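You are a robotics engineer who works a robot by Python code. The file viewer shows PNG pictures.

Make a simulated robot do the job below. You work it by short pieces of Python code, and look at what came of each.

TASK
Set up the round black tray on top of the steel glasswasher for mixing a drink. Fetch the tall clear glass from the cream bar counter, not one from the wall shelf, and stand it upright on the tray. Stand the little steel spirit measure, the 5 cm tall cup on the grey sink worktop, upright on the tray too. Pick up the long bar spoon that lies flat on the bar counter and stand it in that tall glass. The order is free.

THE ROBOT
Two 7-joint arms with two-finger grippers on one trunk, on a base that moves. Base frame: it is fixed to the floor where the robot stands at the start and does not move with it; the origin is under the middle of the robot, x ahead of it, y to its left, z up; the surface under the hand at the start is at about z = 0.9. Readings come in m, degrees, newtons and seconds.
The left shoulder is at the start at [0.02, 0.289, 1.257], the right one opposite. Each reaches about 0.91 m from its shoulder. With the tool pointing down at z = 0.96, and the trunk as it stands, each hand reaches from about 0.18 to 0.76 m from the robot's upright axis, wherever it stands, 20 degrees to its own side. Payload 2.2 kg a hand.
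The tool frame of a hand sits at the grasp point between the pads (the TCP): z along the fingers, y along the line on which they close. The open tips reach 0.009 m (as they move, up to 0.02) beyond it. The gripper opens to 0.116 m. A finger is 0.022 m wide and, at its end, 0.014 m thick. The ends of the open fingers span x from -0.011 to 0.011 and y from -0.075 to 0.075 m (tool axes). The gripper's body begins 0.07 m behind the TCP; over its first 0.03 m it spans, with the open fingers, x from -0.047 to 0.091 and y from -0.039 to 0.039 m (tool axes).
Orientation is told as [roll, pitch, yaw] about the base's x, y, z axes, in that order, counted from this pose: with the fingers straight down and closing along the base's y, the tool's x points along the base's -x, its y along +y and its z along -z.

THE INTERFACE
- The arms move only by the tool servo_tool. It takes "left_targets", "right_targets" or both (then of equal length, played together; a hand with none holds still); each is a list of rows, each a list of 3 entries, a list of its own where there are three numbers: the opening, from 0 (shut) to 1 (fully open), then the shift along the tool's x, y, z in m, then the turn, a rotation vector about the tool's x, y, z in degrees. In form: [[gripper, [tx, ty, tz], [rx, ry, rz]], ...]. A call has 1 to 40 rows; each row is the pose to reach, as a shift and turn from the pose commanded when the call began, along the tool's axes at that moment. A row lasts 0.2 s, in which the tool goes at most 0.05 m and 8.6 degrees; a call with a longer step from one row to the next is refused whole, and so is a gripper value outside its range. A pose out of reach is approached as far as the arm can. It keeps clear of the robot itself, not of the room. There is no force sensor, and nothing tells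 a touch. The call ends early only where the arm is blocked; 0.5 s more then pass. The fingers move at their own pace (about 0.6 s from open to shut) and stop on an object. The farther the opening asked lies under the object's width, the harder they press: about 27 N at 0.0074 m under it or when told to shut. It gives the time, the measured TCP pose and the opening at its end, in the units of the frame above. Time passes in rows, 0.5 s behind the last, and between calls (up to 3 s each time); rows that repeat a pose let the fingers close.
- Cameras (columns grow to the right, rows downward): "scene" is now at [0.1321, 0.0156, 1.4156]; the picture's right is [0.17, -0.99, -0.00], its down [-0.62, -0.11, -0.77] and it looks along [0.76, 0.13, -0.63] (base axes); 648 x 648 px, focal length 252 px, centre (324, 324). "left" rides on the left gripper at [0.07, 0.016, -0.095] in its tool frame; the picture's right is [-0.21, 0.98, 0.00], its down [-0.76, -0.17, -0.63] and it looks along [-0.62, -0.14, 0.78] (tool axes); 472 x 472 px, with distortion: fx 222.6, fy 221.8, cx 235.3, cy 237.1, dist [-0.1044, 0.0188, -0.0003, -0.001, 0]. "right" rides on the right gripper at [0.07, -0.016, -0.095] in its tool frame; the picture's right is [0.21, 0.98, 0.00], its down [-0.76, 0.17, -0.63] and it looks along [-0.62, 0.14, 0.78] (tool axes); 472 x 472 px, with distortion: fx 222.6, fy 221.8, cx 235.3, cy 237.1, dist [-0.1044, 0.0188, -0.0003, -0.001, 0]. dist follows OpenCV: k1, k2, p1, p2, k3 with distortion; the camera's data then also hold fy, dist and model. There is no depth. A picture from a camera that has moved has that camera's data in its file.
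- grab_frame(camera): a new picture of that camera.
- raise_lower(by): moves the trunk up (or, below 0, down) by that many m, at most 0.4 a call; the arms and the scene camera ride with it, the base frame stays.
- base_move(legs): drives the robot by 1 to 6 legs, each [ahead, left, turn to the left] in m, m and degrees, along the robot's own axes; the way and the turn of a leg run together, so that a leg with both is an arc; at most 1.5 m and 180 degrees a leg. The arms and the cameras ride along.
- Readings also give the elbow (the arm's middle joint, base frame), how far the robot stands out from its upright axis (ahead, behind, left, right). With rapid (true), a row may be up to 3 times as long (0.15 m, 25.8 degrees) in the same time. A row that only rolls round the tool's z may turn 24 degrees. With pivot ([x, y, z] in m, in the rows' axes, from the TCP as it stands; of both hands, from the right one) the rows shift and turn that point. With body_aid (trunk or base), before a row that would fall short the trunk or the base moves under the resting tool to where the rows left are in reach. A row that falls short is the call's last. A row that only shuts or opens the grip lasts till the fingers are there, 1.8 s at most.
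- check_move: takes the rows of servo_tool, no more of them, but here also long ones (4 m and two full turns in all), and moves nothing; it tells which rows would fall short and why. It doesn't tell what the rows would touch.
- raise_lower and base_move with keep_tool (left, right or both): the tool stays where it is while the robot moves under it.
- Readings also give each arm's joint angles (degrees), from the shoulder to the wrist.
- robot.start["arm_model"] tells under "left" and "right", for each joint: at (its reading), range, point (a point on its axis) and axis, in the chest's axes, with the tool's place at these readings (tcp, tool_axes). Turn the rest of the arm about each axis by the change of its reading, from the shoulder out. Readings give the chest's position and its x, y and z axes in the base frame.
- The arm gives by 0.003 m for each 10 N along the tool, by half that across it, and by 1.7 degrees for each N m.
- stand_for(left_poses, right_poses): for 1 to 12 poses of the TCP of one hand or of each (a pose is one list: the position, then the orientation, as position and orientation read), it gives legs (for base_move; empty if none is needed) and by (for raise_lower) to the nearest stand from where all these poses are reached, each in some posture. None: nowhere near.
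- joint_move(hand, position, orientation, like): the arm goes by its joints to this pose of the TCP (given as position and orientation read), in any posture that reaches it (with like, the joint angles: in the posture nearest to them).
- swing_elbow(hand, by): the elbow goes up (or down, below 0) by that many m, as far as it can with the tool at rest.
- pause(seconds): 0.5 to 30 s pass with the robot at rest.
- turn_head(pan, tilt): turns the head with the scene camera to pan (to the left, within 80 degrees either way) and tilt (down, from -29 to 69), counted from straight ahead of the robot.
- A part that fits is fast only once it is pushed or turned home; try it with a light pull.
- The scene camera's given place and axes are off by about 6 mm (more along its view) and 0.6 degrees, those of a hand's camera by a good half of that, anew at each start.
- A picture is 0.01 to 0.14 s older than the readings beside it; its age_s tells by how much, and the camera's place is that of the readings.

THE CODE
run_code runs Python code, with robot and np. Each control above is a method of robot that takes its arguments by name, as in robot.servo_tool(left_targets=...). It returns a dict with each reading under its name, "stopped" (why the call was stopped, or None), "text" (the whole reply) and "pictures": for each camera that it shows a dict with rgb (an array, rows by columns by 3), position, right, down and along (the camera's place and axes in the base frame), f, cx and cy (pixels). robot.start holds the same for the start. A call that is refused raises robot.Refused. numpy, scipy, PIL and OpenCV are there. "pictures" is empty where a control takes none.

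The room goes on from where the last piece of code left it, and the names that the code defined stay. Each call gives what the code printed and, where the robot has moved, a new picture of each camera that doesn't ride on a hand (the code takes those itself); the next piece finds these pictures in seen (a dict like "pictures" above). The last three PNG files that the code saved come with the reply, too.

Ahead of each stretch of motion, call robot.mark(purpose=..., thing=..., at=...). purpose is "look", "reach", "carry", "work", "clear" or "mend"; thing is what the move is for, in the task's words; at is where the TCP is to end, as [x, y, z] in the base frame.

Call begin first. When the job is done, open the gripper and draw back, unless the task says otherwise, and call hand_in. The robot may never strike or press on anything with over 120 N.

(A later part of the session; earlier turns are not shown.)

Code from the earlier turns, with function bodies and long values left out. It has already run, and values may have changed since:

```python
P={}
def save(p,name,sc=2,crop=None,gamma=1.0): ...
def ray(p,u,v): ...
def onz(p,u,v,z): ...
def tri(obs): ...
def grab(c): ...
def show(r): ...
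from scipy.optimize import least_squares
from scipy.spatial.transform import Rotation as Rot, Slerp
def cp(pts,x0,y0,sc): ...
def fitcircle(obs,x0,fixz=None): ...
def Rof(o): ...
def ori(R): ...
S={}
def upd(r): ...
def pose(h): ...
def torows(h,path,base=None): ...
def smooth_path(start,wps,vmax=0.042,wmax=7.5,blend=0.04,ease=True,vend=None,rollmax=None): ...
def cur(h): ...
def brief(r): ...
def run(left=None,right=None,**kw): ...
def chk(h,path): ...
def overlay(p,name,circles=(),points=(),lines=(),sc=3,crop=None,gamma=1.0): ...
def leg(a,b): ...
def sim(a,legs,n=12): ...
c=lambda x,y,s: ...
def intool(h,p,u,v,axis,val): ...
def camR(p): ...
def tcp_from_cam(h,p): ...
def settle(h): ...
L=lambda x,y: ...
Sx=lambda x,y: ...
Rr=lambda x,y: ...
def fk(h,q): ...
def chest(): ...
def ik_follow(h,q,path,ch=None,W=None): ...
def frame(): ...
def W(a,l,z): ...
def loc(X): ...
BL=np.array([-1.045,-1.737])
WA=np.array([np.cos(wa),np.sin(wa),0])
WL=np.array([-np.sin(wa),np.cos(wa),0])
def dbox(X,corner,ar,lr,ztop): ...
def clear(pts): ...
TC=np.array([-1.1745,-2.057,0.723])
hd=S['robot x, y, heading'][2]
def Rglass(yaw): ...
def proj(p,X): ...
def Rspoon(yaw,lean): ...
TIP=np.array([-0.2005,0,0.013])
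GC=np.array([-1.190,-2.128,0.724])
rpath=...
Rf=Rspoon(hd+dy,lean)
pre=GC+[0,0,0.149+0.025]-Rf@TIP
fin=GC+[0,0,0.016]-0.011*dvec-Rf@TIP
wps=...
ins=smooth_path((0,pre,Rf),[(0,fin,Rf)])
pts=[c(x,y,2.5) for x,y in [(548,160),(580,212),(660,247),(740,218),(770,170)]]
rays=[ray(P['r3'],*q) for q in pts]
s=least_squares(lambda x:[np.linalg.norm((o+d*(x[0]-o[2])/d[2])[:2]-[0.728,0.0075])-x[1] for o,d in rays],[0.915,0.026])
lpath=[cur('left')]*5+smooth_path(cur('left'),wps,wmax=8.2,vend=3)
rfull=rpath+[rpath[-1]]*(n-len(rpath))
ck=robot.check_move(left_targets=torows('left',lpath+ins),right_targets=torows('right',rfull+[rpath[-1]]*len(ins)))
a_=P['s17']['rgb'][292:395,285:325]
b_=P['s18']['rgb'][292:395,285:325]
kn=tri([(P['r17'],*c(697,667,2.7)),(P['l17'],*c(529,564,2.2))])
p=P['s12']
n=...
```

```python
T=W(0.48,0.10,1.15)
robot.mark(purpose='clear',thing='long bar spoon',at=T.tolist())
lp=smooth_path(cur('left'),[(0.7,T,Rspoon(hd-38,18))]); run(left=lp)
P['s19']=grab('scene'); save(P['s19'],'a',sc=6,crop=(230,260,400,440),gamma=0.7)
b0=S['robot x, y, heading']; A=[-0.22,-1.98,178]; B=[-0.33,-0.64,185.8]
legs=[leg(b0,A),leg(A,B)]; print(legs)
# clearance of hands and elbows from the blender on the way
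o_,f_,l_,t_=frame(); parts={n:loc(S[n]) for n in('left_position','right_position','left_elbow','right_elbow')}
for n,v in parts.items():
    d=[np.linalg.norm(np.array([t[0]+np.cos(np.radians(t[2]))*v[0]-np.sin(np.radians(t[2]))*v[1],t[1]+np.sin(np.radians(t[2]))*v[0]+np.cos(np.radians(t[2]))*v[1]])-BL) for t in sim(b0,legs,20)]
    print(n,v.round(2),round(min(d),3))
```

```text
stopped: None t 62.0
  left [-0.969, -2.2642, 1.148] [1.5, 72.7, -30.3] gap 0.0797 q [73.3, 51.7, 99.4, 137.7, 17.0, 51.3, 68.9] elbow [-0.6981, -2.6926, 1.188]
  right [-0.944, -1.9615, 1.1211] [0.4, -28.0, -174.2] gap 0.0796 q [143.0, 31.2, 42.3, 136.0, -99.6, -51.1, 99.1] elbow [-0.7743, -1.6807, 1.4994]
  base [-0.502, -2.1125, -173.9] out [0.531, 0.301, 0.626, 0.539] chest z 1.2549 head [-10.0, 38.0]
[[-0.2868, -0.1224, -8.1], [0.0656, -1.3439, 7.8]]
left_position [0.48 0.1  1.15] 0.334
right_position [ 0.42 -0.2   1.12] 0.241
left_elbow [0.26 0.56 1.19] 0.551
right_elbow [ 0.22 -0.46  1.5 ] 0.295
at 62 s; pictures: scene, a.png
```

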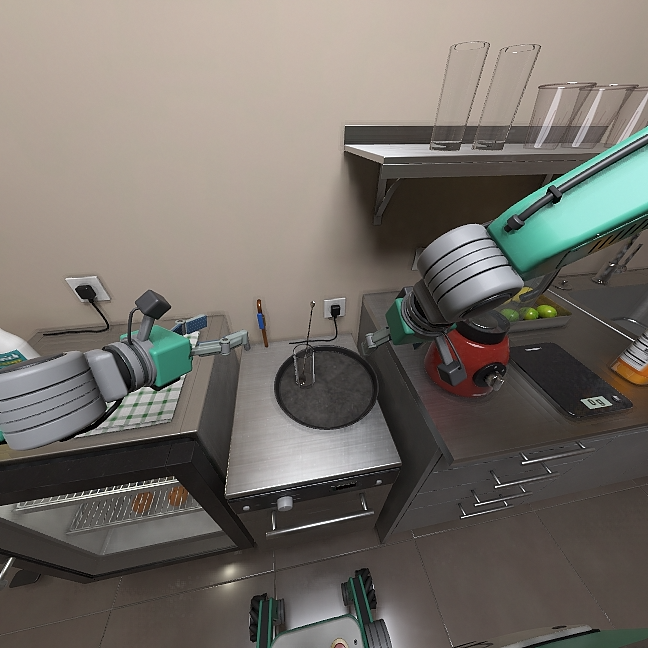

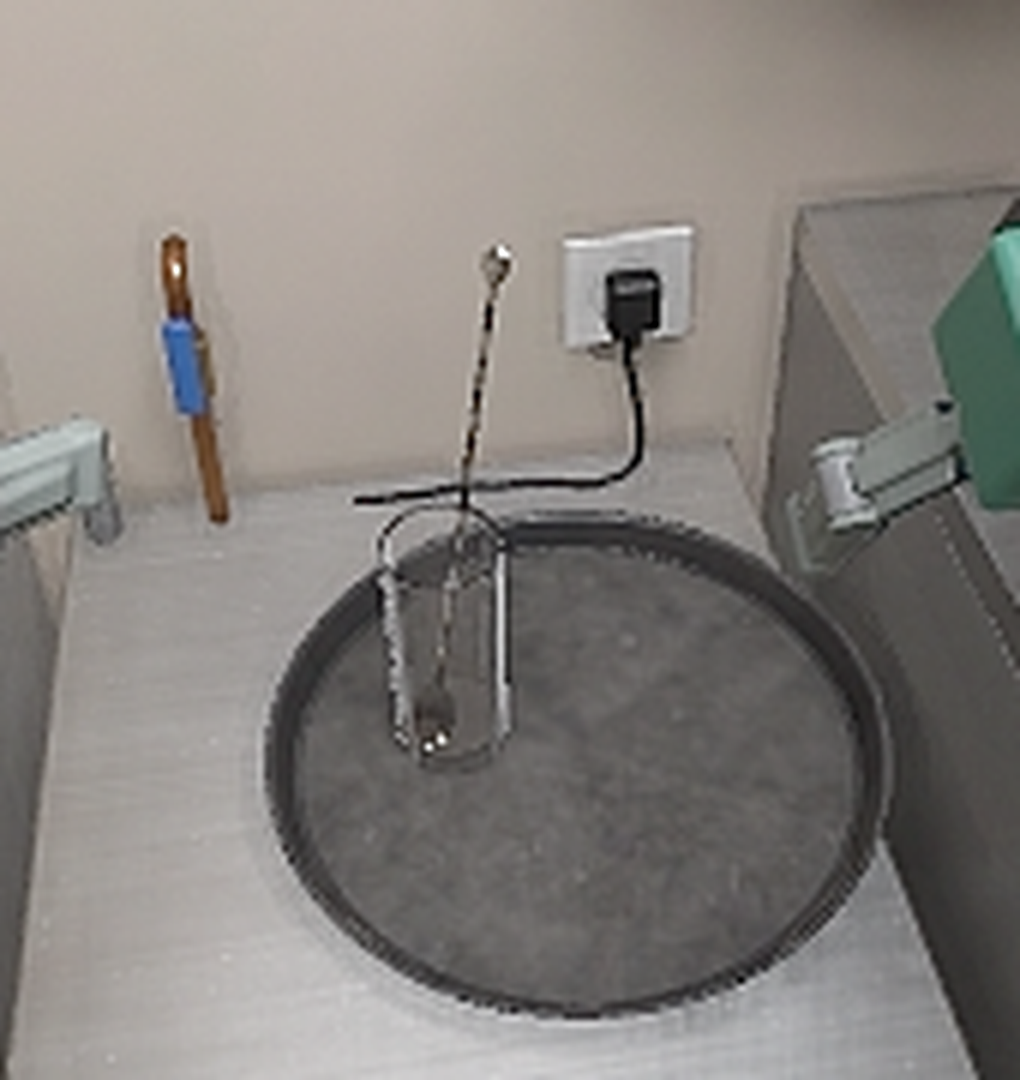

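```python
stand_tray=list(S['robot x, y, heading'])
A=[-0.22,-2.00,181]; B=[-0.34,-0.64,185.8]; legs=[leg(b0,A),leg(A,B)]
robot.mark(purpose='reach',thing='little steel spirit measure',at=[-1.24,-0.57,0.94])
r=upd(robot.base_move(legs=legs)); brief(r)
P['s20']=grab('scene'); P['l20']=grab('left'); P['r20']=grab('right')
save(P['s20'],'a',sc=2,gamma=0.7); save(P['r20']['rgb'][::-1,::-1].copy(),'b',sc=2.7,gamma=0.7); save(P['l20'],'c',sc=2.5,gamma=0.7)
```

```text
stopped: None t 70.8
  left [-0.8026, -0.7766, 1.1489] [1.2, 72.5, -30.1] gap 0.0797 q [73.4, 51.6, 99.3, 137.6, 17.1, 51.5, 68.8] elbow [-0.5298, -1.1996, 1.1881]
  right [-0.7813, -0.4747, 1.122] [0.0, -28.1, -173.2] gap 0.0796 q [143.1, 30.9, 42.4, 135.9, -99.5, -51.3, 99.1] elbow [-0.6179, -0.1917, 1.5004]
  base [-0.3351, -0.6159, -173.5] out [0.532, 0.307, 0.626, 0.537] chest z 1.2555 head [-10.0, 38.0]
at 71 s; pictures: scene, a.png, b.png, c.png
```

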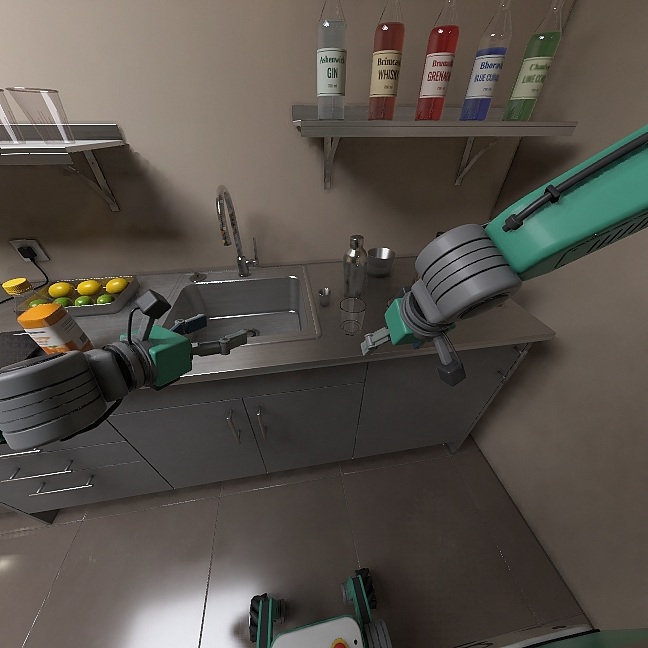

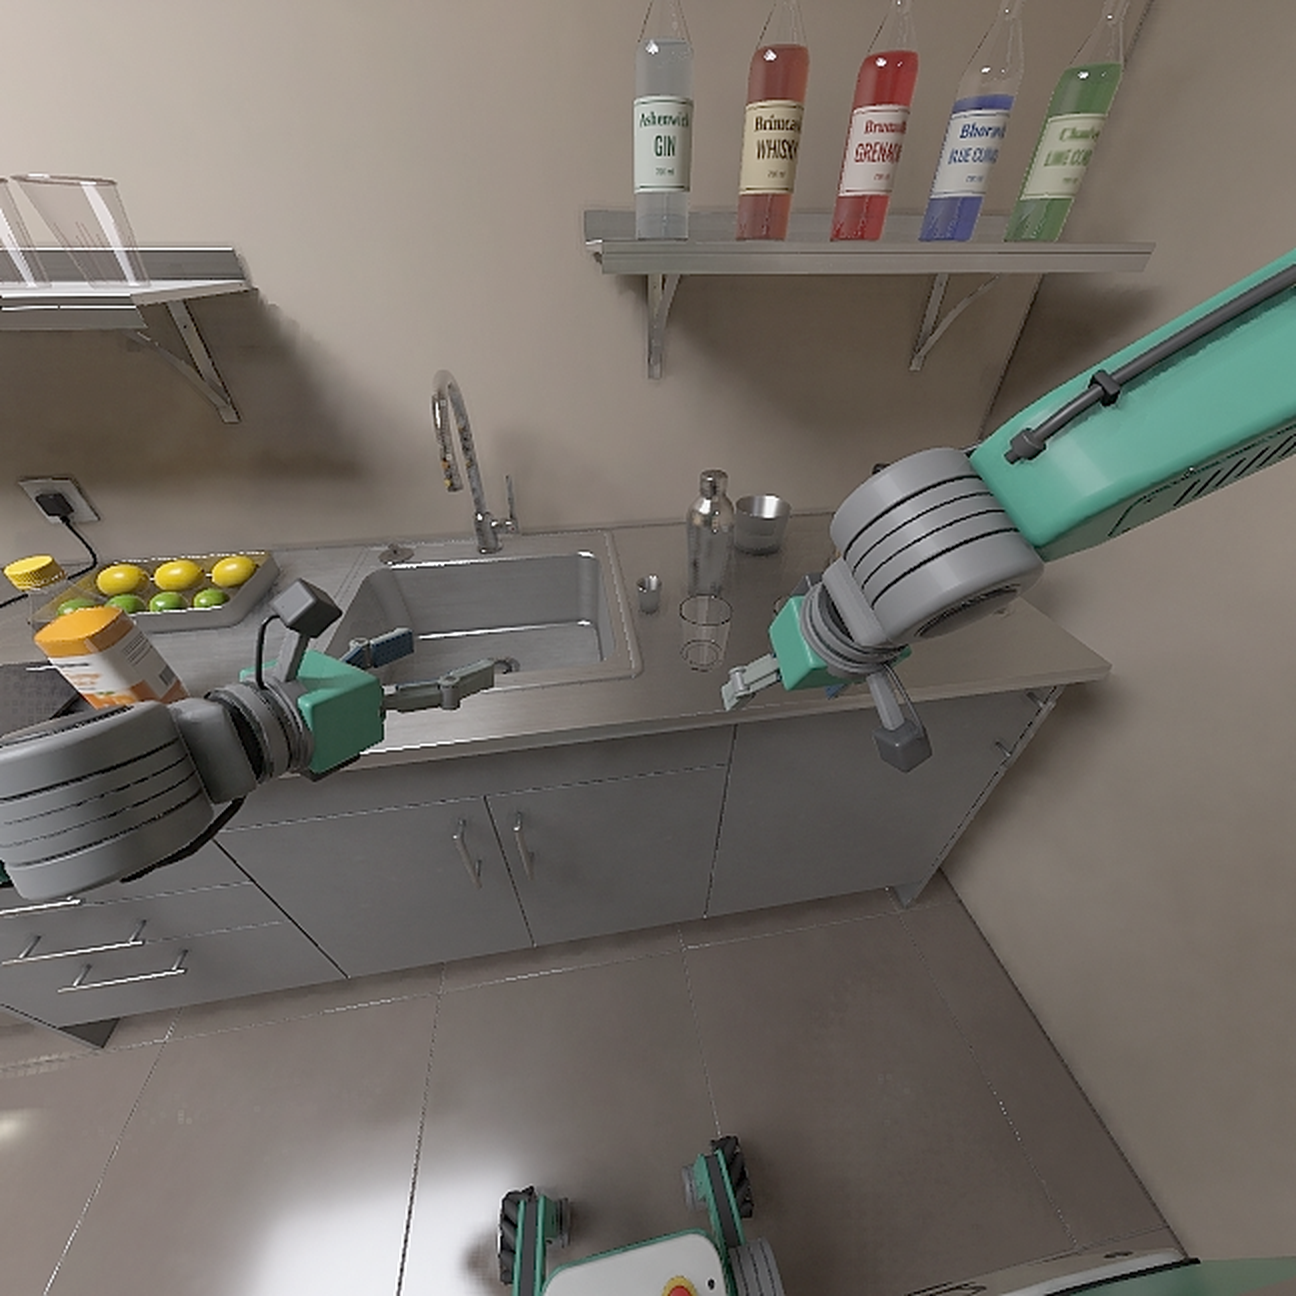

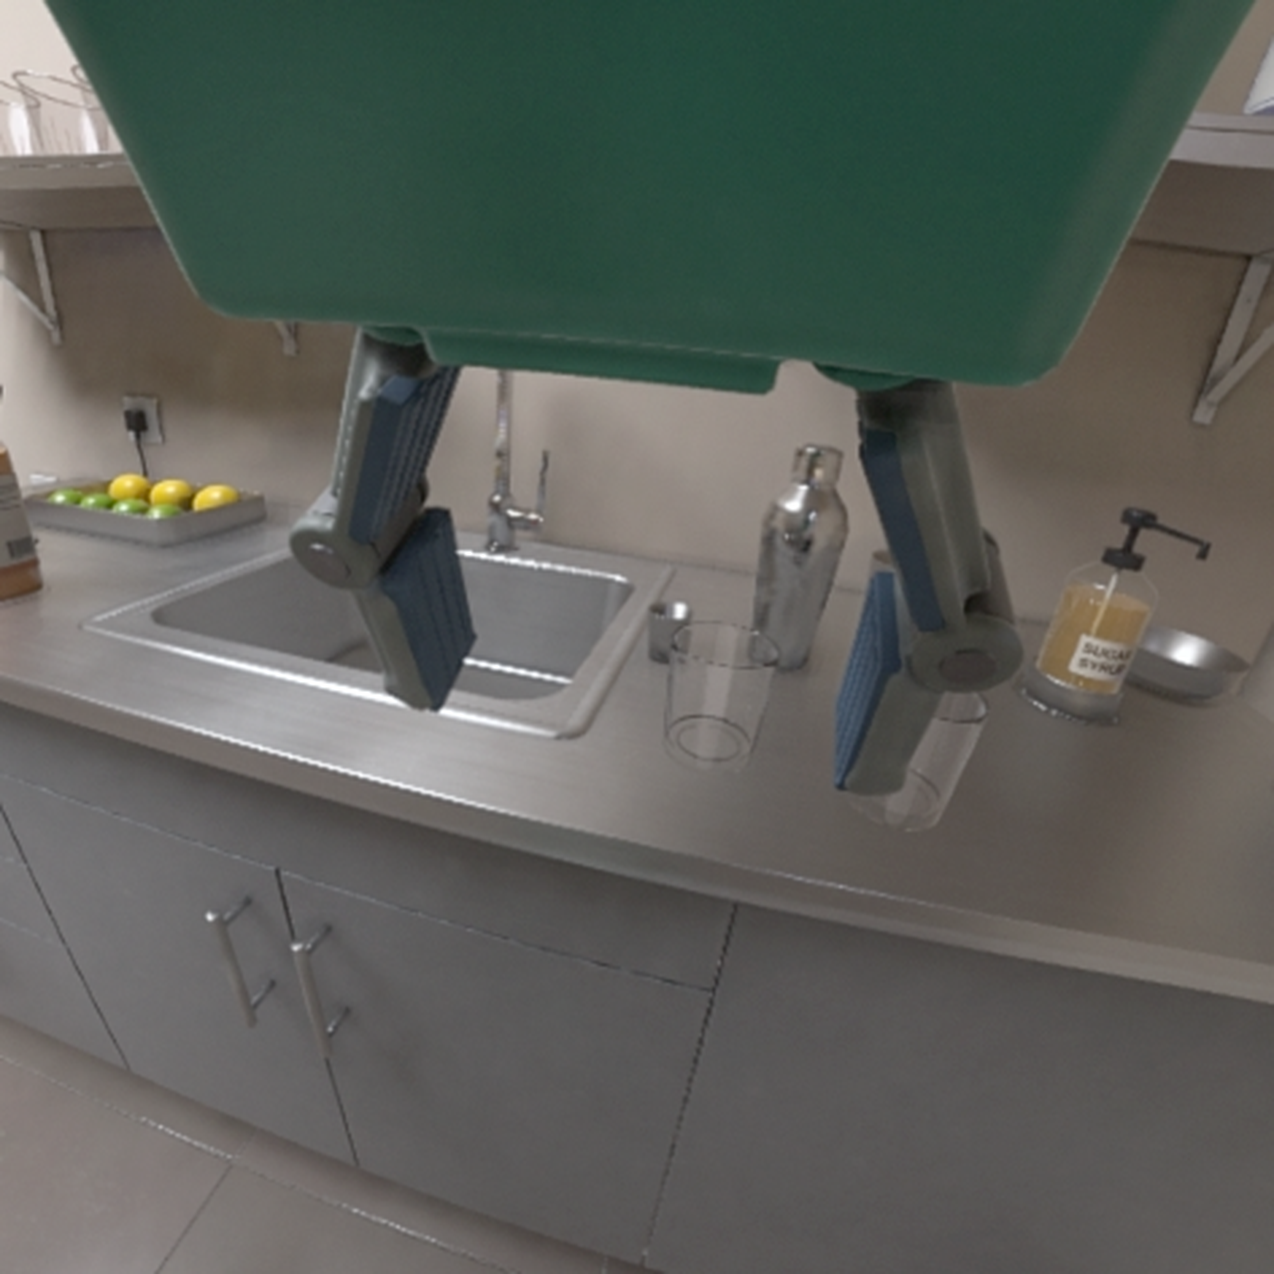

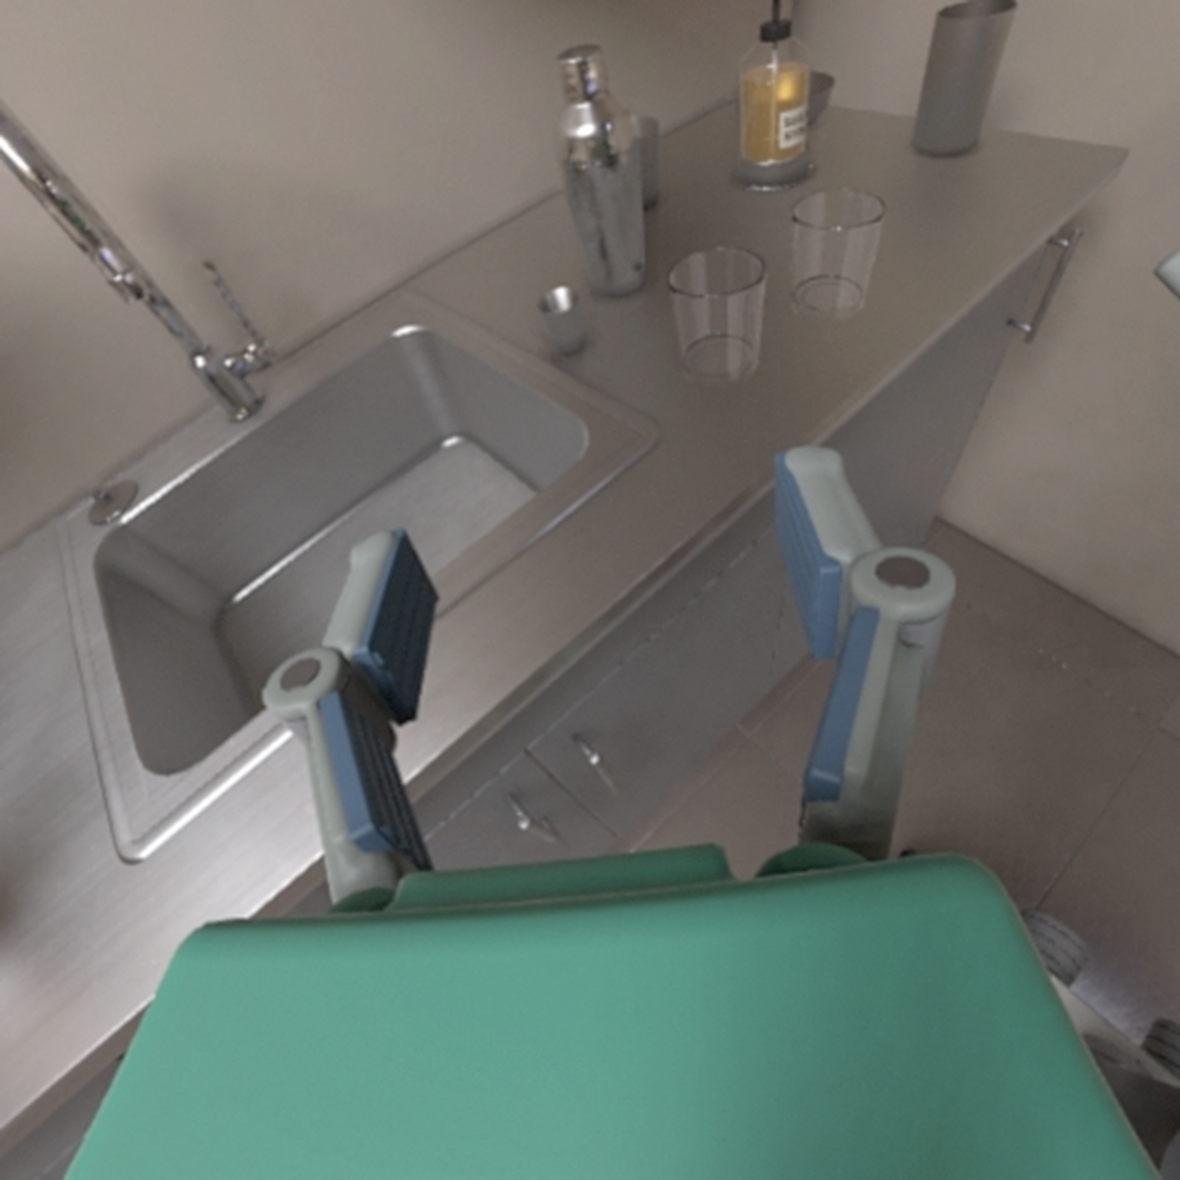

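```python
rf=lambda x,y:(P['r20'],471-(x/2.7-.5),471-(y/2.7-.5)); lf=lambda x,y:(P['l20'],*c(x,y,2.5)); sf=lambda x,y:(P['s20'],*c(x,y,2))
for n,o in {'cup top':[rf(670,609),lf(559,300),sf(649,582)],'cup base':[rf(668,653),lf(567,343),sf(649,605)],'tumbler top':[rf(725,645),lf(717,271),sf(706,609)],'tumbler base':[rf(711,742),lf(720,358),sf(702,655)],
            'shaker top':[rf(819,449),lf(579,52),sf(713,474)],'shaker base':[rf(780,660),lf(616,281)],'tumbler2 top':[rf(945,706),lf(838,208)],'sink corner':[rf(572,737),lf(657,436),sf(638,675)]}.items():
    X,e=tri(o); print(n,X,loc(X),e,tri(o[:2])[0])
print('tin',onz(P['s20'],*c(758,545,2),0.9),onz(P['s20'],*c(762,507,2),0.99))
print('front edge',[loc(onz(P['s20'],*c(*q,2),0.9)) for q in[(350,758),(700,712),(1110,666)]])
save(P['l20'],'a',sc=10,crop=(205,85,320,165),gamma=0.6)
save(P['r20']['rgb'][::-1,::-1].copy(),'b',sc=10,crop=(225,205,320,295),gamma=0.6)
save(P['s20'],'c',sc=10,crop=(305,225,405,345),gamma=0.6)
```

```text
cup top [-1.2258 -0.568   0.9645] [ 0.8795 -0.1485  0.9645] [0.0047, 0.004, 0.0066] [-1.2251 -0.5646  0.9634]
cup base [-1.2358 -0.5668  0.911 ] [ 0.8894 -0.1508  0.911 ] [0.0044, 0.0038, 0.0069] [-1.2359 -0.5631  0.9098]
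tumbler top [-1.0792 -0.4926  1.003 ] [ 0.7254 -0.2067  1.003 ] [0.0059, 0.0046, 0.0067] [-1.0792 -0.4886  1.0016]
tumbler base [-1.0794 -0.4914  0.9182] [ 0.7254 -0.2079  0.9182] [0.0057, 0.0049, 0.0078] [-1.0807 -0.4865  0.9167]
shaker top [-1.2827 -0.4591  1.1324] [ 0.9237 -0.2631  1.1324] [0.0057, 0.0052, 0.0073] [-1.2855 -0.4542  1.132 ]
shaker base [-1.2994 -0.4495  0.9048] [ 0.9393 -0.2745  0.9048] [0.005, 0.005] [-1.2994 -0.4495  0.9048]
tumbler2 top [-1.0871 -0.3296  0.9909] [ 0.7148 -0.3696  0.9909] [0.0062, 0.0062] [-1.0871 -0.3296  0.9909]
sink corner [-1.0481 -0.5944  0.9096] [ 0.706  -0.102   0.9096] [0.0044, 0.0047, 0.007] [-1.0484 -0.5903  0.909 ]
tin [-1.4868 -0.3132  0.9   ] [-1.4844 -0.3174  0.99  ]
front edge [array([0.6202, 0.297 , 0.9   ]), array([ 0.6235, -0.1715,  0.9   ]), array([ 0.6112, -0.8399,  0.9   ])]
at 71 s; pictures: a.png, b.png, c.png
```

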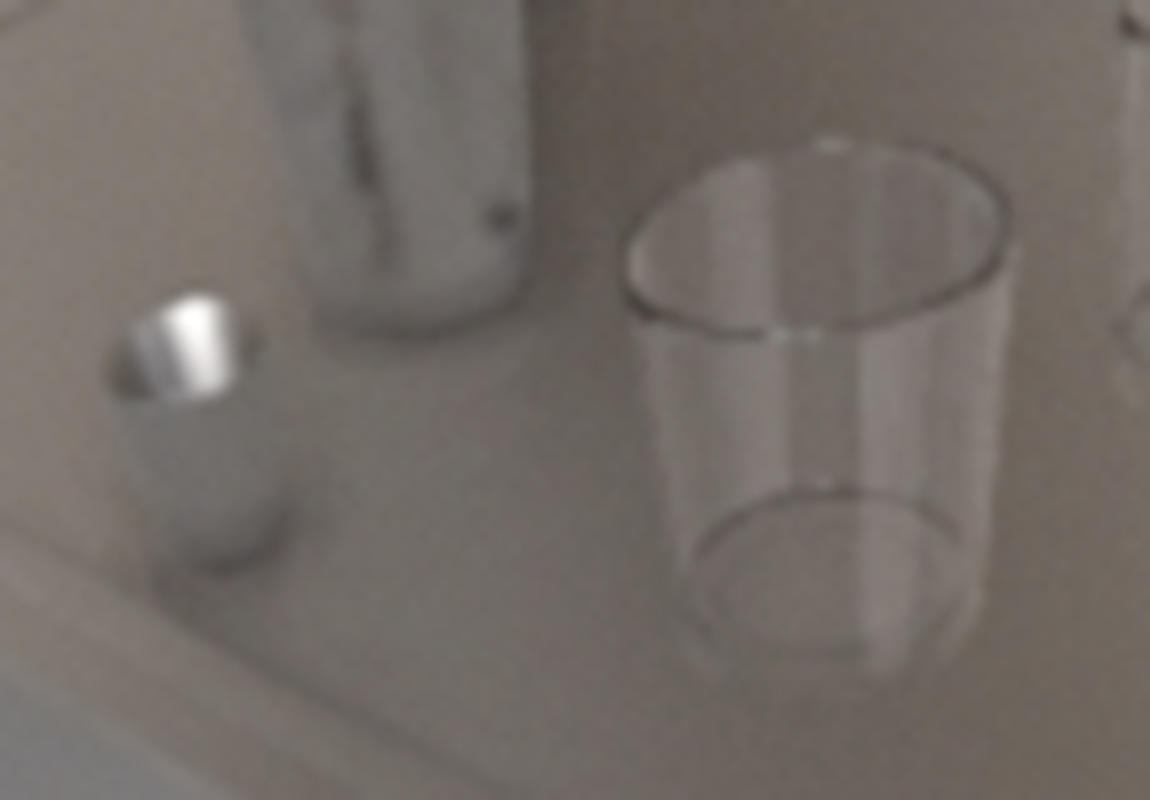

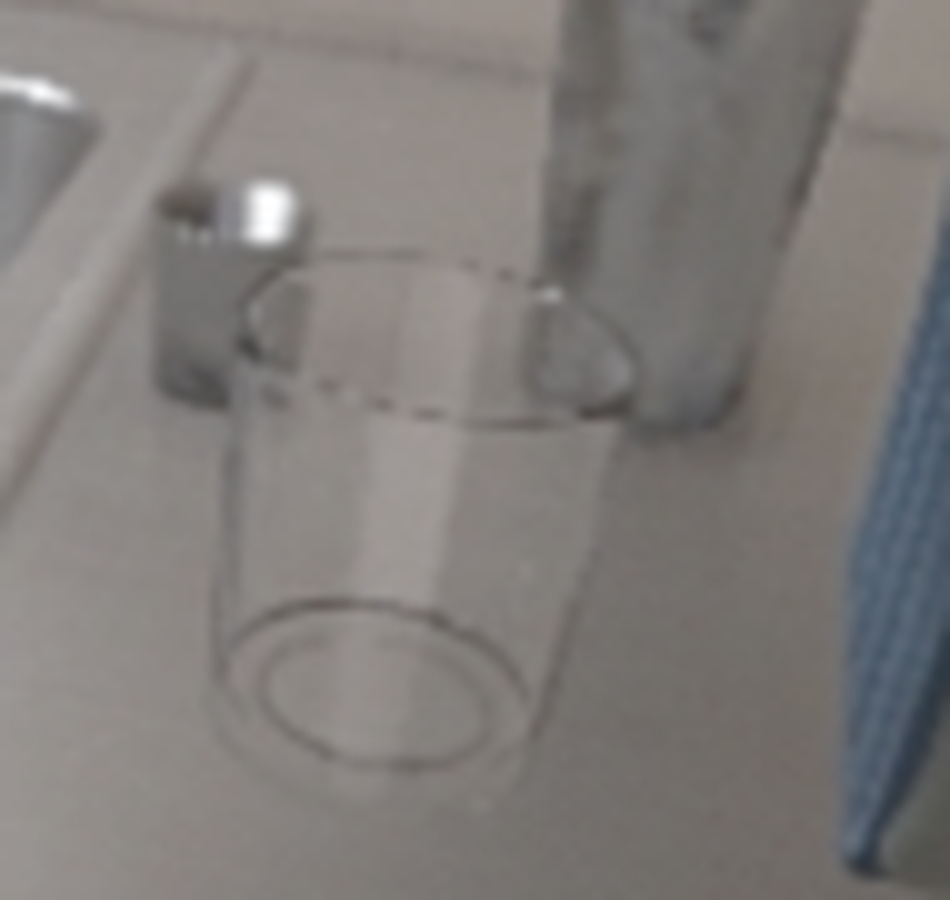

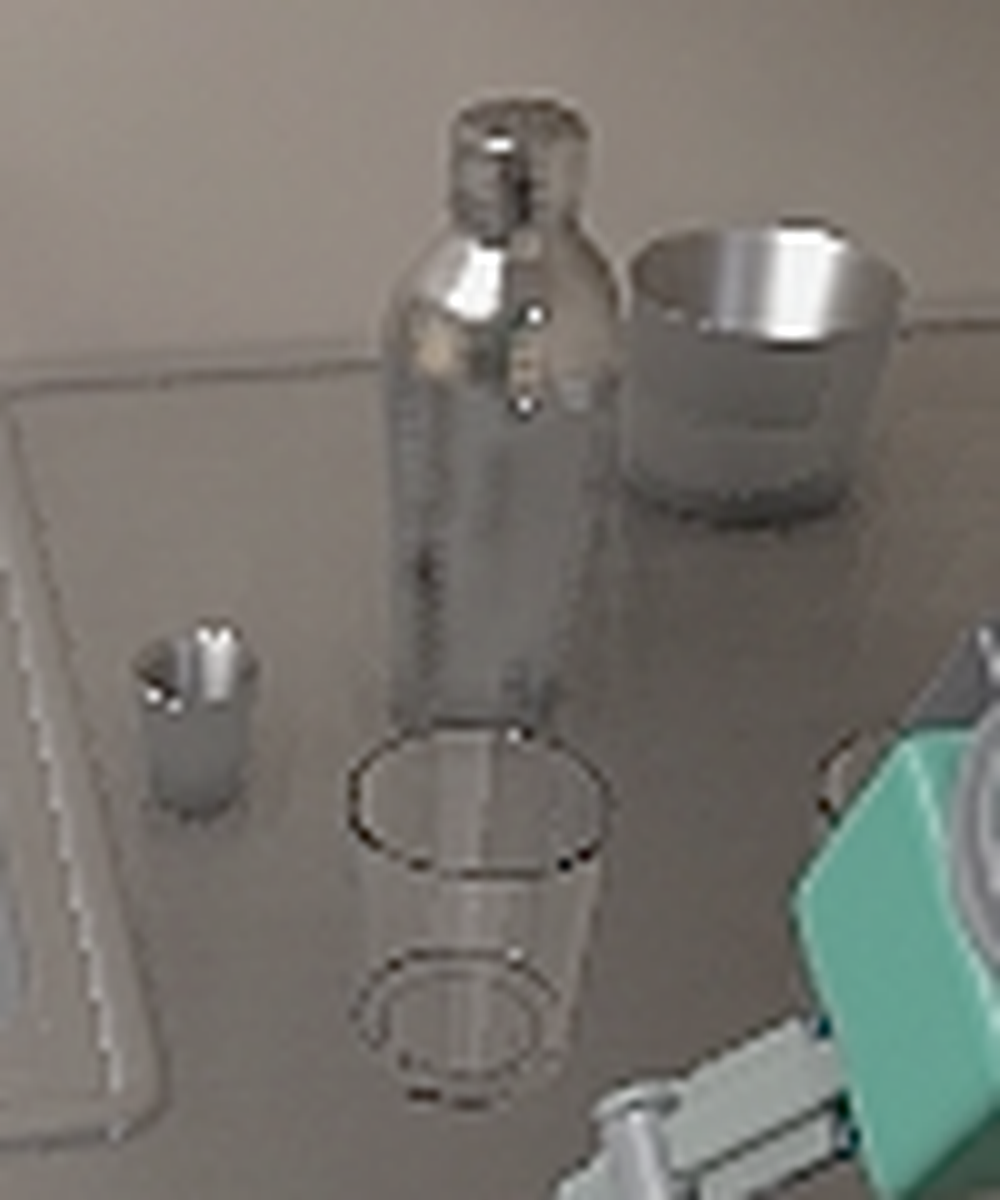

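```python
def intool2(h,p,u,v,axis,val):
    o,d=ray(p,u,v); t,R=tcp_from_cam(h,p); o=R.T@(o-t); d=R.T@d; return o+d*(val-o[axis])/d[axis]
print('gap .0335 base far',intool2('left',P['l7'],*c(523,756,2.7),0,-0.011),intool2('left',P['l7'],*c(793,712,2.7),0,-0.011))
print('gap .0335 base near',intool2('left',P['l7'],*c(482,680,2.7),0,0.011),intool2('left',P['l7'],*c(787,620,2.7),0,0.011))
print('gap .08',[intool2('left',P['l20'],*c(*q,2.5),0,x_) for q,x_ in[((403,530),.011),((438,597),-.011),((415,718),-.011),((777,458),.011),((815,657),-.011)]])
CUP=np.array([-1.229,-0.566,0.908]); TUM=np.array([-1.080,-0.489]); SHK=np.array([-1.290,-0.453])
def handpts(h,p,R,gap):
    ys=0.016 if h=='left' else -0.016
    q=[[x,s*(gap/2+0.016),0.02] for x in(-.011,.011) for s in(-1,1)]+[[x,s*(gap/2+0.036),z] for x in(-.013,.013) for s in(-1,1) for z in(-0.01,-0.03)]
    q+=[[x,y,z] for x in(-.047,.04) for y in(-.045,0,.045) for z in(-.07,-.1,-.13)]+[[x,ys+y,z] for x in(.06,.095) for y in(-.02,.02) for z in(-.07,-.115)]
    q+=[[.065*np.cos(a),.065*np.sin(a),z] for a in np.arange(0,6.28,0.5) for z in(-.16,-.21,-.25)]
    return np.array(q)@R.T+p
def dcyl(X,cxy,rad,top): return np.min(np.hypot(np.maximum(np.linalg.norm(X[:,:2]-cxy,axis=1)-rad,0),np.maximum(X[:,2]-top,0)))
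hd=S['robot x, y, heading'][2]; G=CUP+[0,0,0.04]
for h,R,n in[('right',Rof([0,-20,hd-25]),'r 20/-25'),('right',Rof([0,-15,hd-15]),'r 15/-15'),('left',Rspoon(hd-30,50),'l 50/-30'),('left',Rspoon(hd-25,60),'l 60/-25'),('left',Rspoon(hd-20,55),'l 55/-20')]:
    X=handpts(h,G,R,0.075); print(n,'tumbler',dcyl(X,TUM,0.043,1.003).round(3),'shaker',dcyl(X,SHK,0.045,1.135).round(3),'lowest',X[:,2].min().round(3))
```

```text
gap .0335 base far [-0.011  -0.0246 -0.0208] [-0.011   0.0266 -0.0197]
gap .0335 base near [ 0.011  -0.0238 -0.0228] [ 0.011   0.0266 -0.0204]
gap .08 [array([ 0.011 , -0.0437,  0.0172]), array([-0.011 , -0.0436,  0.0178]), array([-0.011 , -0.0396, -0.0232]), array([0.011 , 0.0448, 0.0174]), array([-0.011 ,  0.0416, -0.0223])]
r 20/-25 tumbler 0.041 shaker 0.039 lowest 0.925
r 15/-15 tumbler 0.024 shaker 0.028 lowest 0.926
l 50/-30 tumbler 0.042 shaker 0.039 lowest 0.926
l 60/-25 tumbler 0.038 shaker 0.025 lowest 0.925
l 55/-20 tumbler 0.029 shaker 0.032 lowest 0.925
at 71 s; pictures: none, as the robot has not moved
```

```python
import copy
S0=copy.deepcopy(S); chl=(loc(S['chest position']),)
def virtual(b):
    """set S as if the robot stood at b with the arms as now"""
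    global S
    S=copy.deepcopy(S0); a=S0['robot x, y, heading']; Rz=Rot.from_euler('z',b[2]-a[2],degrees=True).as_matrix()
    f=lambda X:(Rz@(np.array(X)-[a[0],a[1],0])+[b[0],b[1],0]).tolist()
    for k in('left_position','right_position','left_elbow','right_elbow','chest position'): S[k]=f(S0[k])
    for h in('left','right'): S[h+'_orientation']=ori(Rz@Rof(S0[h+'_orientation'])).tolist()
    S['chest axes']=(Rz@np.array(S0['chest axes']).T).T.tolist(); S['robot x, y, heading']=list(b)
MP=TC-0.045*WA-0.06*WL; MP[2]=0.724
def stand(X,a,l): q=np.array(X)-a*WA-l*WL; return [q[0],q[1],185.7]
for h,R,st in[('left',Rspoon(185.7-30,50),stand(CUP,0.65,-0.05)),('right',Rof([0,-20,185.7-25]),stand(CUP,0.65,-0.17))]:
    virtual(st); pa=smooth_path(cur(h),[(0.65,G-0.1*R[:,2],R),(0.65,G,R)]); o=ik_follow(h,S[h+'_joint angles'],pa)
    print('cup',h,len(pa),o[-1][0].round(0),'elbow',loc(o[-1][1][3]).round(2),np.min([clear(p_) for q,p_ in o],0))
for h,R,st in[('left',Rspoon(185.7-20,50),stand(MP,0.62,-0.18)),('left',Rspoon(185.7-10,50),stand(MP,0.62,-0.15)),('left',Rspoon(185.7-20,50),stand(MP,0.64,-0.13)),('right',Rof([0,-20,185.7-10]),stand(MP,0.62,-0.30)),('right',Rof([0,-20,185.7-10]),stand(MP,0.62,-0.25))]:
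    virtual(st); T=MP+[0,0,0.04]; pa=smooth_path(cur(h),[(0.65,T+[0,0,0.15],R),(0.65,T,R)]); o=ik_follow(h,S[h+'_joint angles'],pa)
    X=handpts(h,T,R,0.07); Xr=handpts('right',*pose('right'),0.08)
    print('tray',h,np.round(st,2),len(pa),o[-1][0].round(0),'elbow',loc(o[-1][1][3]).round(2),np.min([clear(p_) for q,p_ in o],0),'glass',dcyl(X,GC[:2],0.033,0.875).round(3),'right hand-blender',dcyl(Xr,BL,0.085,1.295).round(3))
S=S0
```

```text
cup left 10 [75.  7. 88. 72. 48. 52. 48.] elbow [0.37 0.31 1.16] [0.583 0.15  1.287]
cup right 10 [105.  10.  42.  75. -83. -50.  88.] elbow [ 0.38 -0.33  1.33] [1.064 0.176 1.818]
tray left [ -0.5   -2.11 185.7 ] 15 [ 55. -31.  86.  12.  34.  33.  53.] elbow [0.26 0.08 1.09] [0.2   0.146 0.249] glass 0.042 right hand-blender 0.088
tray left [ -0.5   -2.08 185.7 ] 15 [ 55. -31.  89.  10.  26.  37.  64.] elbow [0.26 0.08 1.08] [0.183 0.129 0.244] glass 0.046 right hand-blender 0.062
tray left [ -0.49  -2.06 185.7 ] 15 [ 56. -27.  88.  11.  38.  30.  46.] elbow [0.28 0.1  1.08] [0.2   0.146 0.253] glass 0.042 right hand-blender 0.056
tray right [ -0.49  -2.23 185.7 ] 13 [ 88.  21.  34.  71. -99. -27.  77.] elbow [ 0.37 -0.4   1.22] [0.105 0.121 0.392] glass 0.043 right hand-blender 0.202
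tray right [ -0.49  -2.18 185.7 ] 13 [  88.   16.   35.   70. -100.  -30.   82.] elbow [ 0.37 -0.37  1.22] [0.087 0.121 0.392] glass 0.043 right hand-blender 0.154
at 71 s; pictures: none, as the robot has not moved
```

```python
S0=copy.deepcopy(S)
MP=TC-0.07*WA-0.04*WL; MP[2]=0.724
for yw in(-10,-25):
  for l in(-0.24,-0.28,-0.33):
    R=Rof([0,-20,185.7+yw]); st=stand(MP,0.60,l); virtual(st); T=MP+[0,0,0.04]
    pa=smooth_path(cur('right'),[(0.65,T+[0,0,0.15],R),(0.65,T,R)]); o=ik_follow('right',S['right_joint angles'],pa); X=handpts('right',T,R,0.07)
    print(yw,l,np.round(st,2),len(pa),o[-1][0].round(0),'elbow',loc(o[-1][1][3]).round(2),np.min([clear(p_) for q,p_ in o],0),'glass',dcyl(X,GC[:2],0.033,0.875).round(3))
S=S0
B=stand(CUP,0.655,-0.15); print(B); legs=[leg(S['robot x, y, heading'],B)]; print(legs)
robot.mark(purpose='reach',thing='little steel spirit measure',at=G.tolist())
r=upd(robot.base_move(legs=legs)); brief(r)
P['r21']=settle('right'); P['l21']=settle('left'); P['s21']=grab('scene')
cs=[(CUP+[0,0,0.053],0.021),(CUP,0.018),([*TUM,1.002],0.042)]
overlay(P['r21'],'a',circles=cs,sc=2.7,gamma=0.6); overlay(P['l21'],'b',circles=cs,sc=2.7,gamma=0.6)
```

```text
-10 -0.24 [ -0.49  -2.19 185.7 ] 12 [  89.   16.   34.   75. -106.  -31.   90.] elbow [ 0.37 -0.37  1.22] [0.101 0.141 0.372] glass 0.049
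-10 -0.28 [ -0.48  -2.23 185.7 ] 13 [  90.   20.   33.   76. -106.  -28.   87.] elbow [ 0.37 -0.39  1.23] [0.116 0.141 0.372] glass 0.049
-10 -0.33 [ -0.48  -2.28 185.7 ] 13 [  90.   25.   31.   76. -105.  -26.   82.] elbow [ 0.36 -0.42  1.23] [0.136 0.141 0.372] glass 0.049
-25 -0.24 [ -0.49  -2.19 185.7 ] 12 [  88.   14.   35.   73. -103.  -36.  102.] elbow [ 0.38 -0.35  1.22] [0.109 0.154 0.358] glass 0.04
-25 -0.28 [ -0.48  -2.23 185.7 ] 13 [  89.   18.   33.   74. -104.  -34.  100.] elbow [ 0.37 -0.38  1.22] [0.123 0.154 0.358] glass 0.04
-25 -0.33 [ -0.48  -2.28 185.7 ] 13 [  90.   23.   32.   74. -104.  -32.   96.] elbow [ 0.36 -0.41  1.23] [0.143 0.154 0.358] glass 0.04
[np.float64(-0.5623406392138509), np.float64(-0.6502038994121004), 185.7]
[[0.2296, 0.01, -0.8]]
stopped: None t 73.1
  left [-1.0312, -0.8036, 1.149] [0.8, 72.6, -31.2] gap 0.0797 q [73.4, 51.6, 99.3, 137.7, 17.1, 51.6, 68.8] elbow [-0.7667, -1.2309, 1.1919]
  right [-1.0059, -0.5016, 1.1206] [0.0, -28.1, -174.1] gap 0.0796 q [143.1, 31.0, 42.3, 135.9, -99.5, -51.3, 99.1] elbow [-0.8393, -0.2217, 1.4972]
  base [-0.5602, -0.6541, -174.2] out [0.531, 0.298, 0.626, 0.538] chest z 1.2551 head [-10.0, 38.0]
at 73 s; pictures: scene, a.png, b.png
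```

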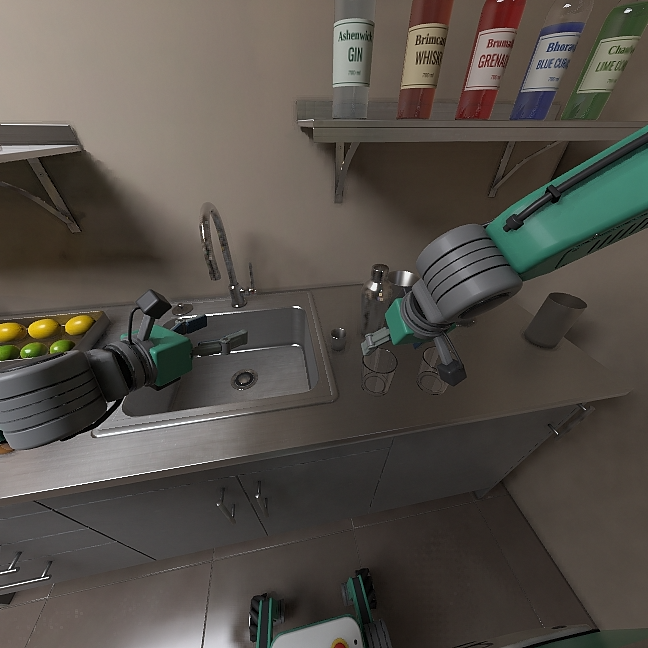

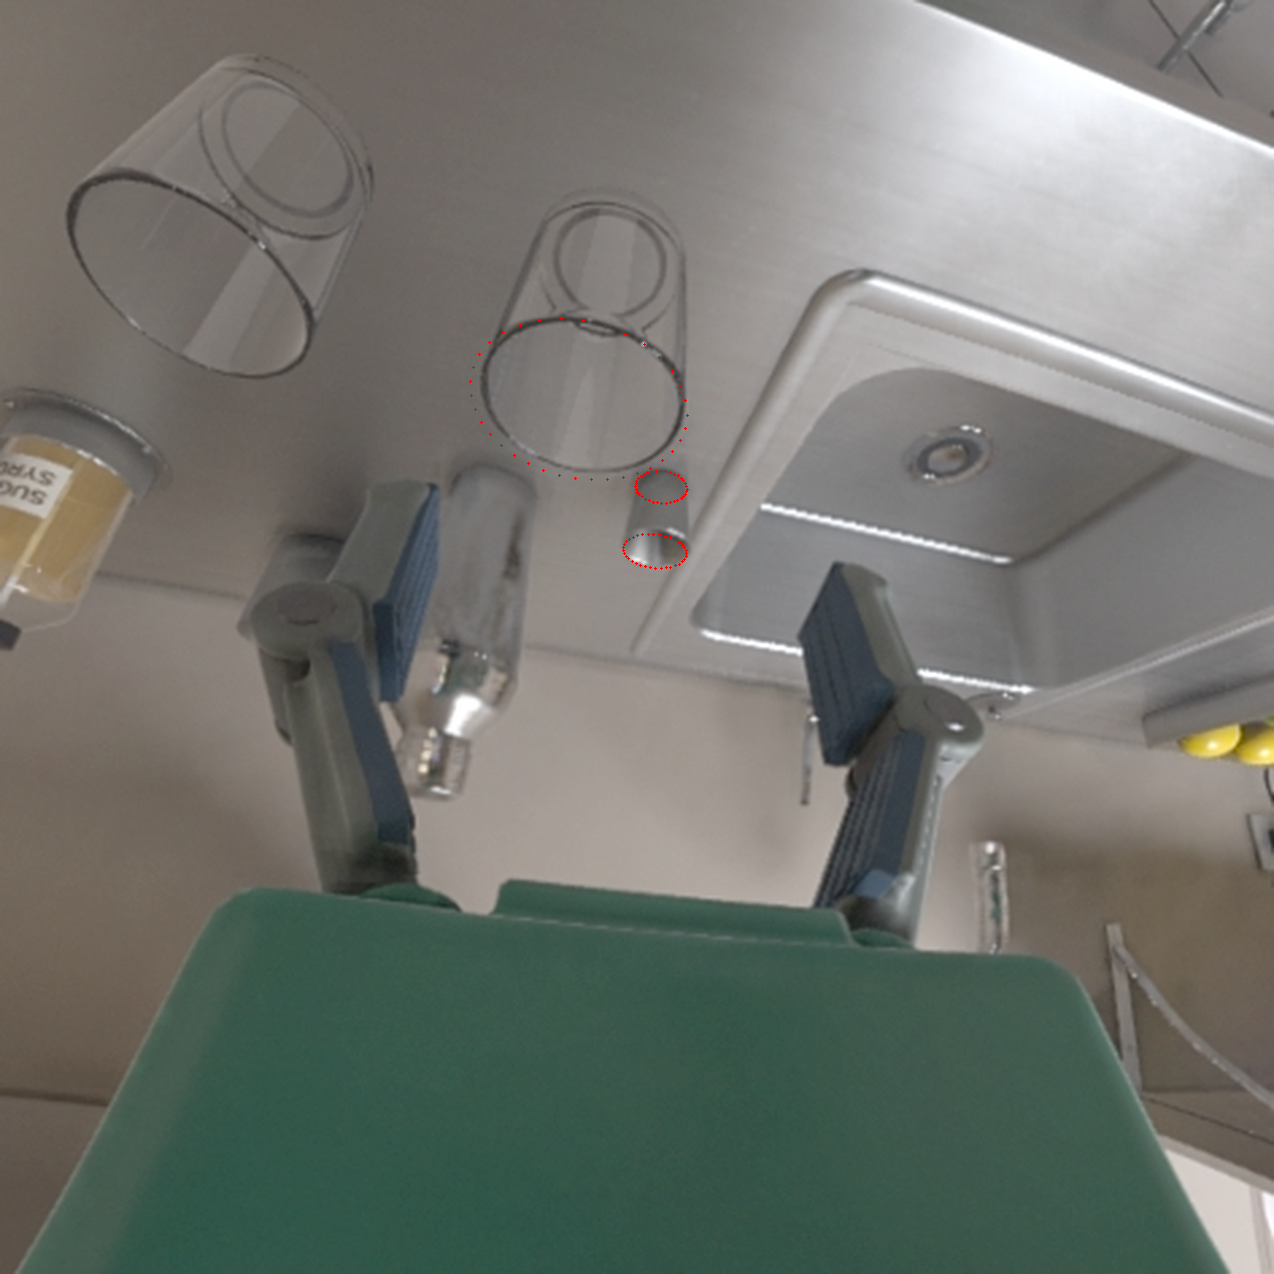

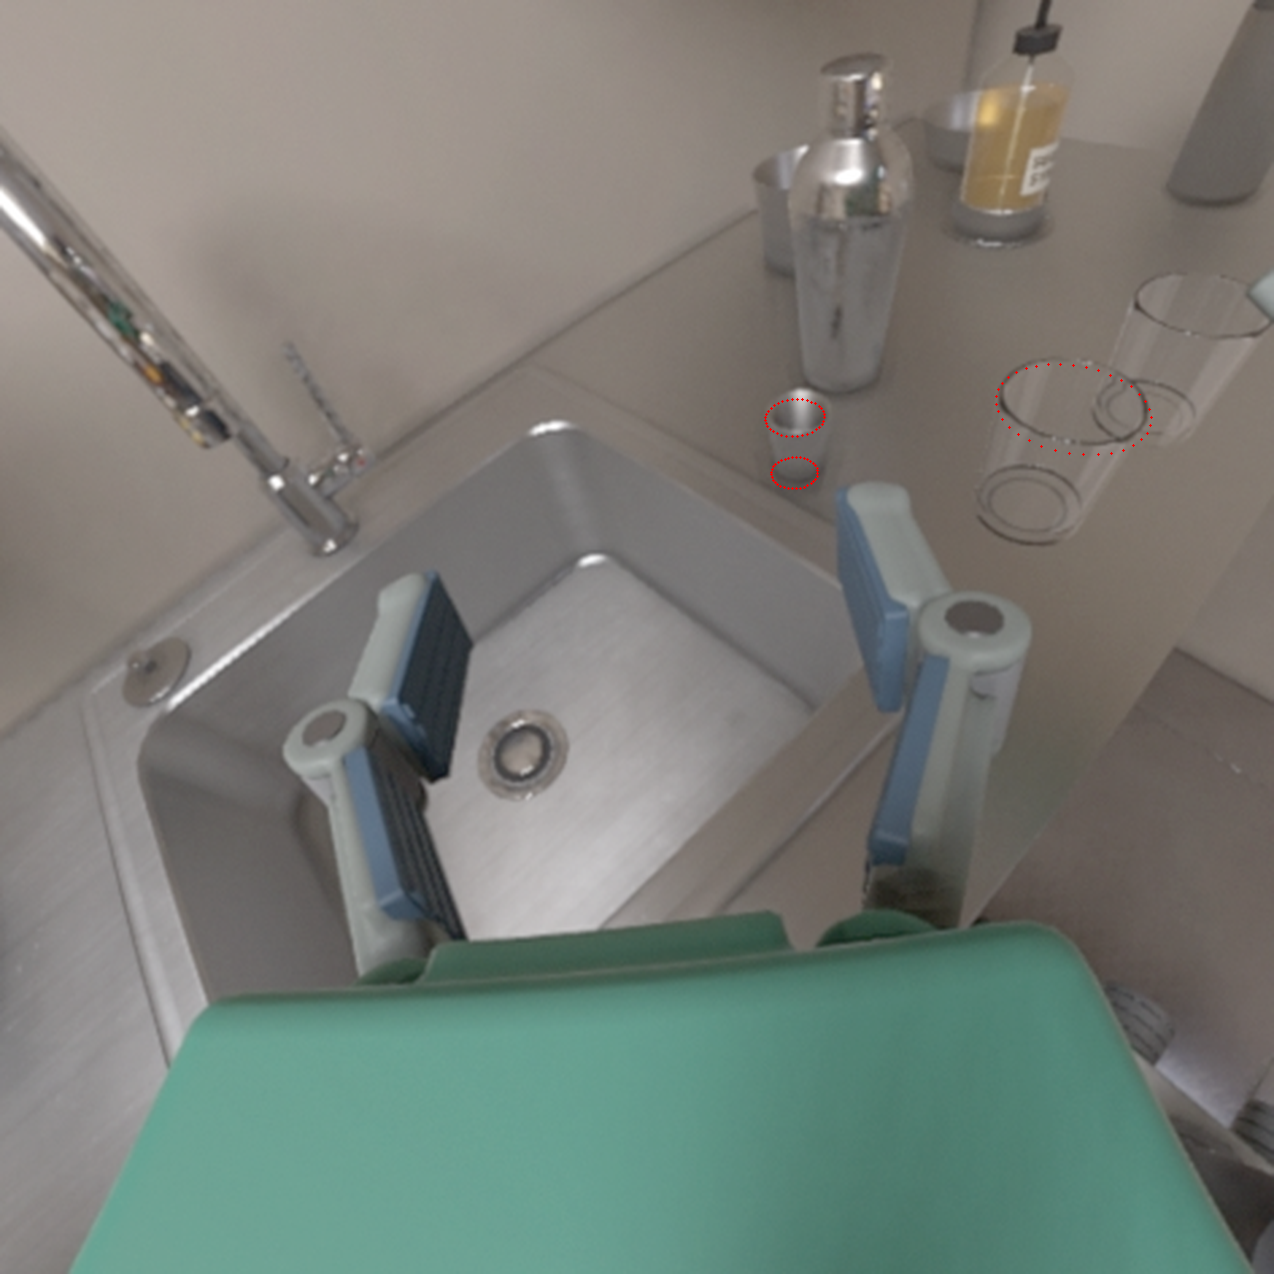

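```python
hd=S['robot x, y, heading'][2]
X,e=tri([(P['r21'],*c(657,548,2.7)),(P['l21'],*c(799,411,2.7))]); print('cup top',X,e)
Rm=Rof([0,-20,hd-25]); G=np.array([-1.230,-0.566,0.947])
preg=G-0.085*Rm[:,2]
path=smooth_path(cur('right'),[(0.65,G-0.155*Rm[:,2]-0.02*WA,Rm),(0.65,preg,Rm)],vmax=0.038)
o=ik_follow('right',S['right_joint angles'],path+[(0.65,G,Rm)])
Xl=handpts('left',*pose('left'),0.08)
for (g_,p_,R_),(q,pts) in zip(path+[(0.65,G,Rm)],o):
    X=handpts('right',p_,R_,0.076); print(loc(p_).round(3),q.round(0),'tum',dcyl(X,TUM,0.043,1.003).round(3),'shk',dcyl(X,SHK,0.045,1.135).round(3),'left hand',np.linalg.norm(X[:,None]-Xl[None],axis=2).min().round(3))
ck=robot.check_move(right_targets=torows('right',path+[(0.65,G,Rm)])); print(ck['text'])
if 'every row is in reach' in ck['text']:
    robot.mark(purpose='reach',thing='little steel spirit measure',at=G.tolist())
    run(right=path)
    P['r22']=settle('right'); P['l22']=grab('left'); print(S['right_position'],S['right_orientation'])
    cs=[([G[0],G[1],0.961],0.021),([G[0],G[1],0.908],0.018)]
    overlay(P['r22'],'a',circles=cs,sc=2.7,gamma=0.6); save(P['r22'],'b',sc=9,crop=(190,110,310,240),gamma=0.6); save(P['l22'],'c',sc=9,crop=(240,80,360,200),gamma=0.6)
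```

```text
cup top [-1.2245 -0.565   0.9642] [0.003, 0.003]
[ 0.438 -0.192  1.119] [141.  29.  43. 132. -98. -51.  99.] tum 0.097 shk 0.207 left hand 0.163
[ 0.467 -0.18   1.114] [138.  25.  44. 125. -94. -52.  98.] tum 0.088 shk 0.184 left hand 0.149
[ 0.5   -0.168  1.108] [134.  22.  45. 117. -89. -53.  97.] tum 0.082 shk 0.16 left hand 0.137
[ 0.532 -0.155  1.103] [130.  18.  46. 108. -84. -55.  96.] tum 0.077 shk 0.137 left hand 0.137
[ 0.564 -0.143  1.096] [126.  15.  47.  99. -79. -57.  94.] tum 0.07 shk 0.118 left hand 0.128
[ 0.591 -0.138  1.081] [122.  12.  47.  91. -77. -58.  92.] tum 0.063 shk 0.1 left hand 0.125
[ 0.612 -0.138  1.056] [118.  10.  46.  85. -77. -57.  91.] tum 0.057 shk 0.082 left hand 0.127
[ 0.626 -0.142  1.034] [115.  10.  45.  82. -78. -56.  89.] tum 0.053 shk 0.07 left hand 0.133
[ 0.631 -0.143  1.027] [114.   9.  45.  80. -78. -56.  89.] tum 0.052 shk 0.066 left hand 0.133
[ 0.657 -0.155  0.947] [104.   7.  43.  71. -81. -51.  86.] tum 0.043 shk 0.038 left hand 0.135
every row is in reach
stopped: None t 76.0
  left [-1.0322, -0.8062, 1.1482] [1.1, 72.6, -31.0] gap 0.0797 q [73.3, 51.6, 99.3, 137.8, 16.9, 51.7, 68.9] elbow [-0.7667, -1.2309, 1.1919]
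  right [-1.2031, -0.5743, 1.0277] [-0.1, -20.1, 160.8] gap 0.0743 q [115.3, 9.7, 44.3, 82.2, -78.1, -55.0, 89.7] elbow [-0.9497, -0.3619, 1.3898]
  base [-0.5602, -0.6541, -174.2] out [0.667, 0.298, 0.627, 0.406] chest z 1.2559 head [-10.0, 38.0]
[-1.203, -0.5744, 1.0282] [-0.04, -19.98, 160.67]
at 76 s; pictures: scene, a.png, b.png, c.png
```

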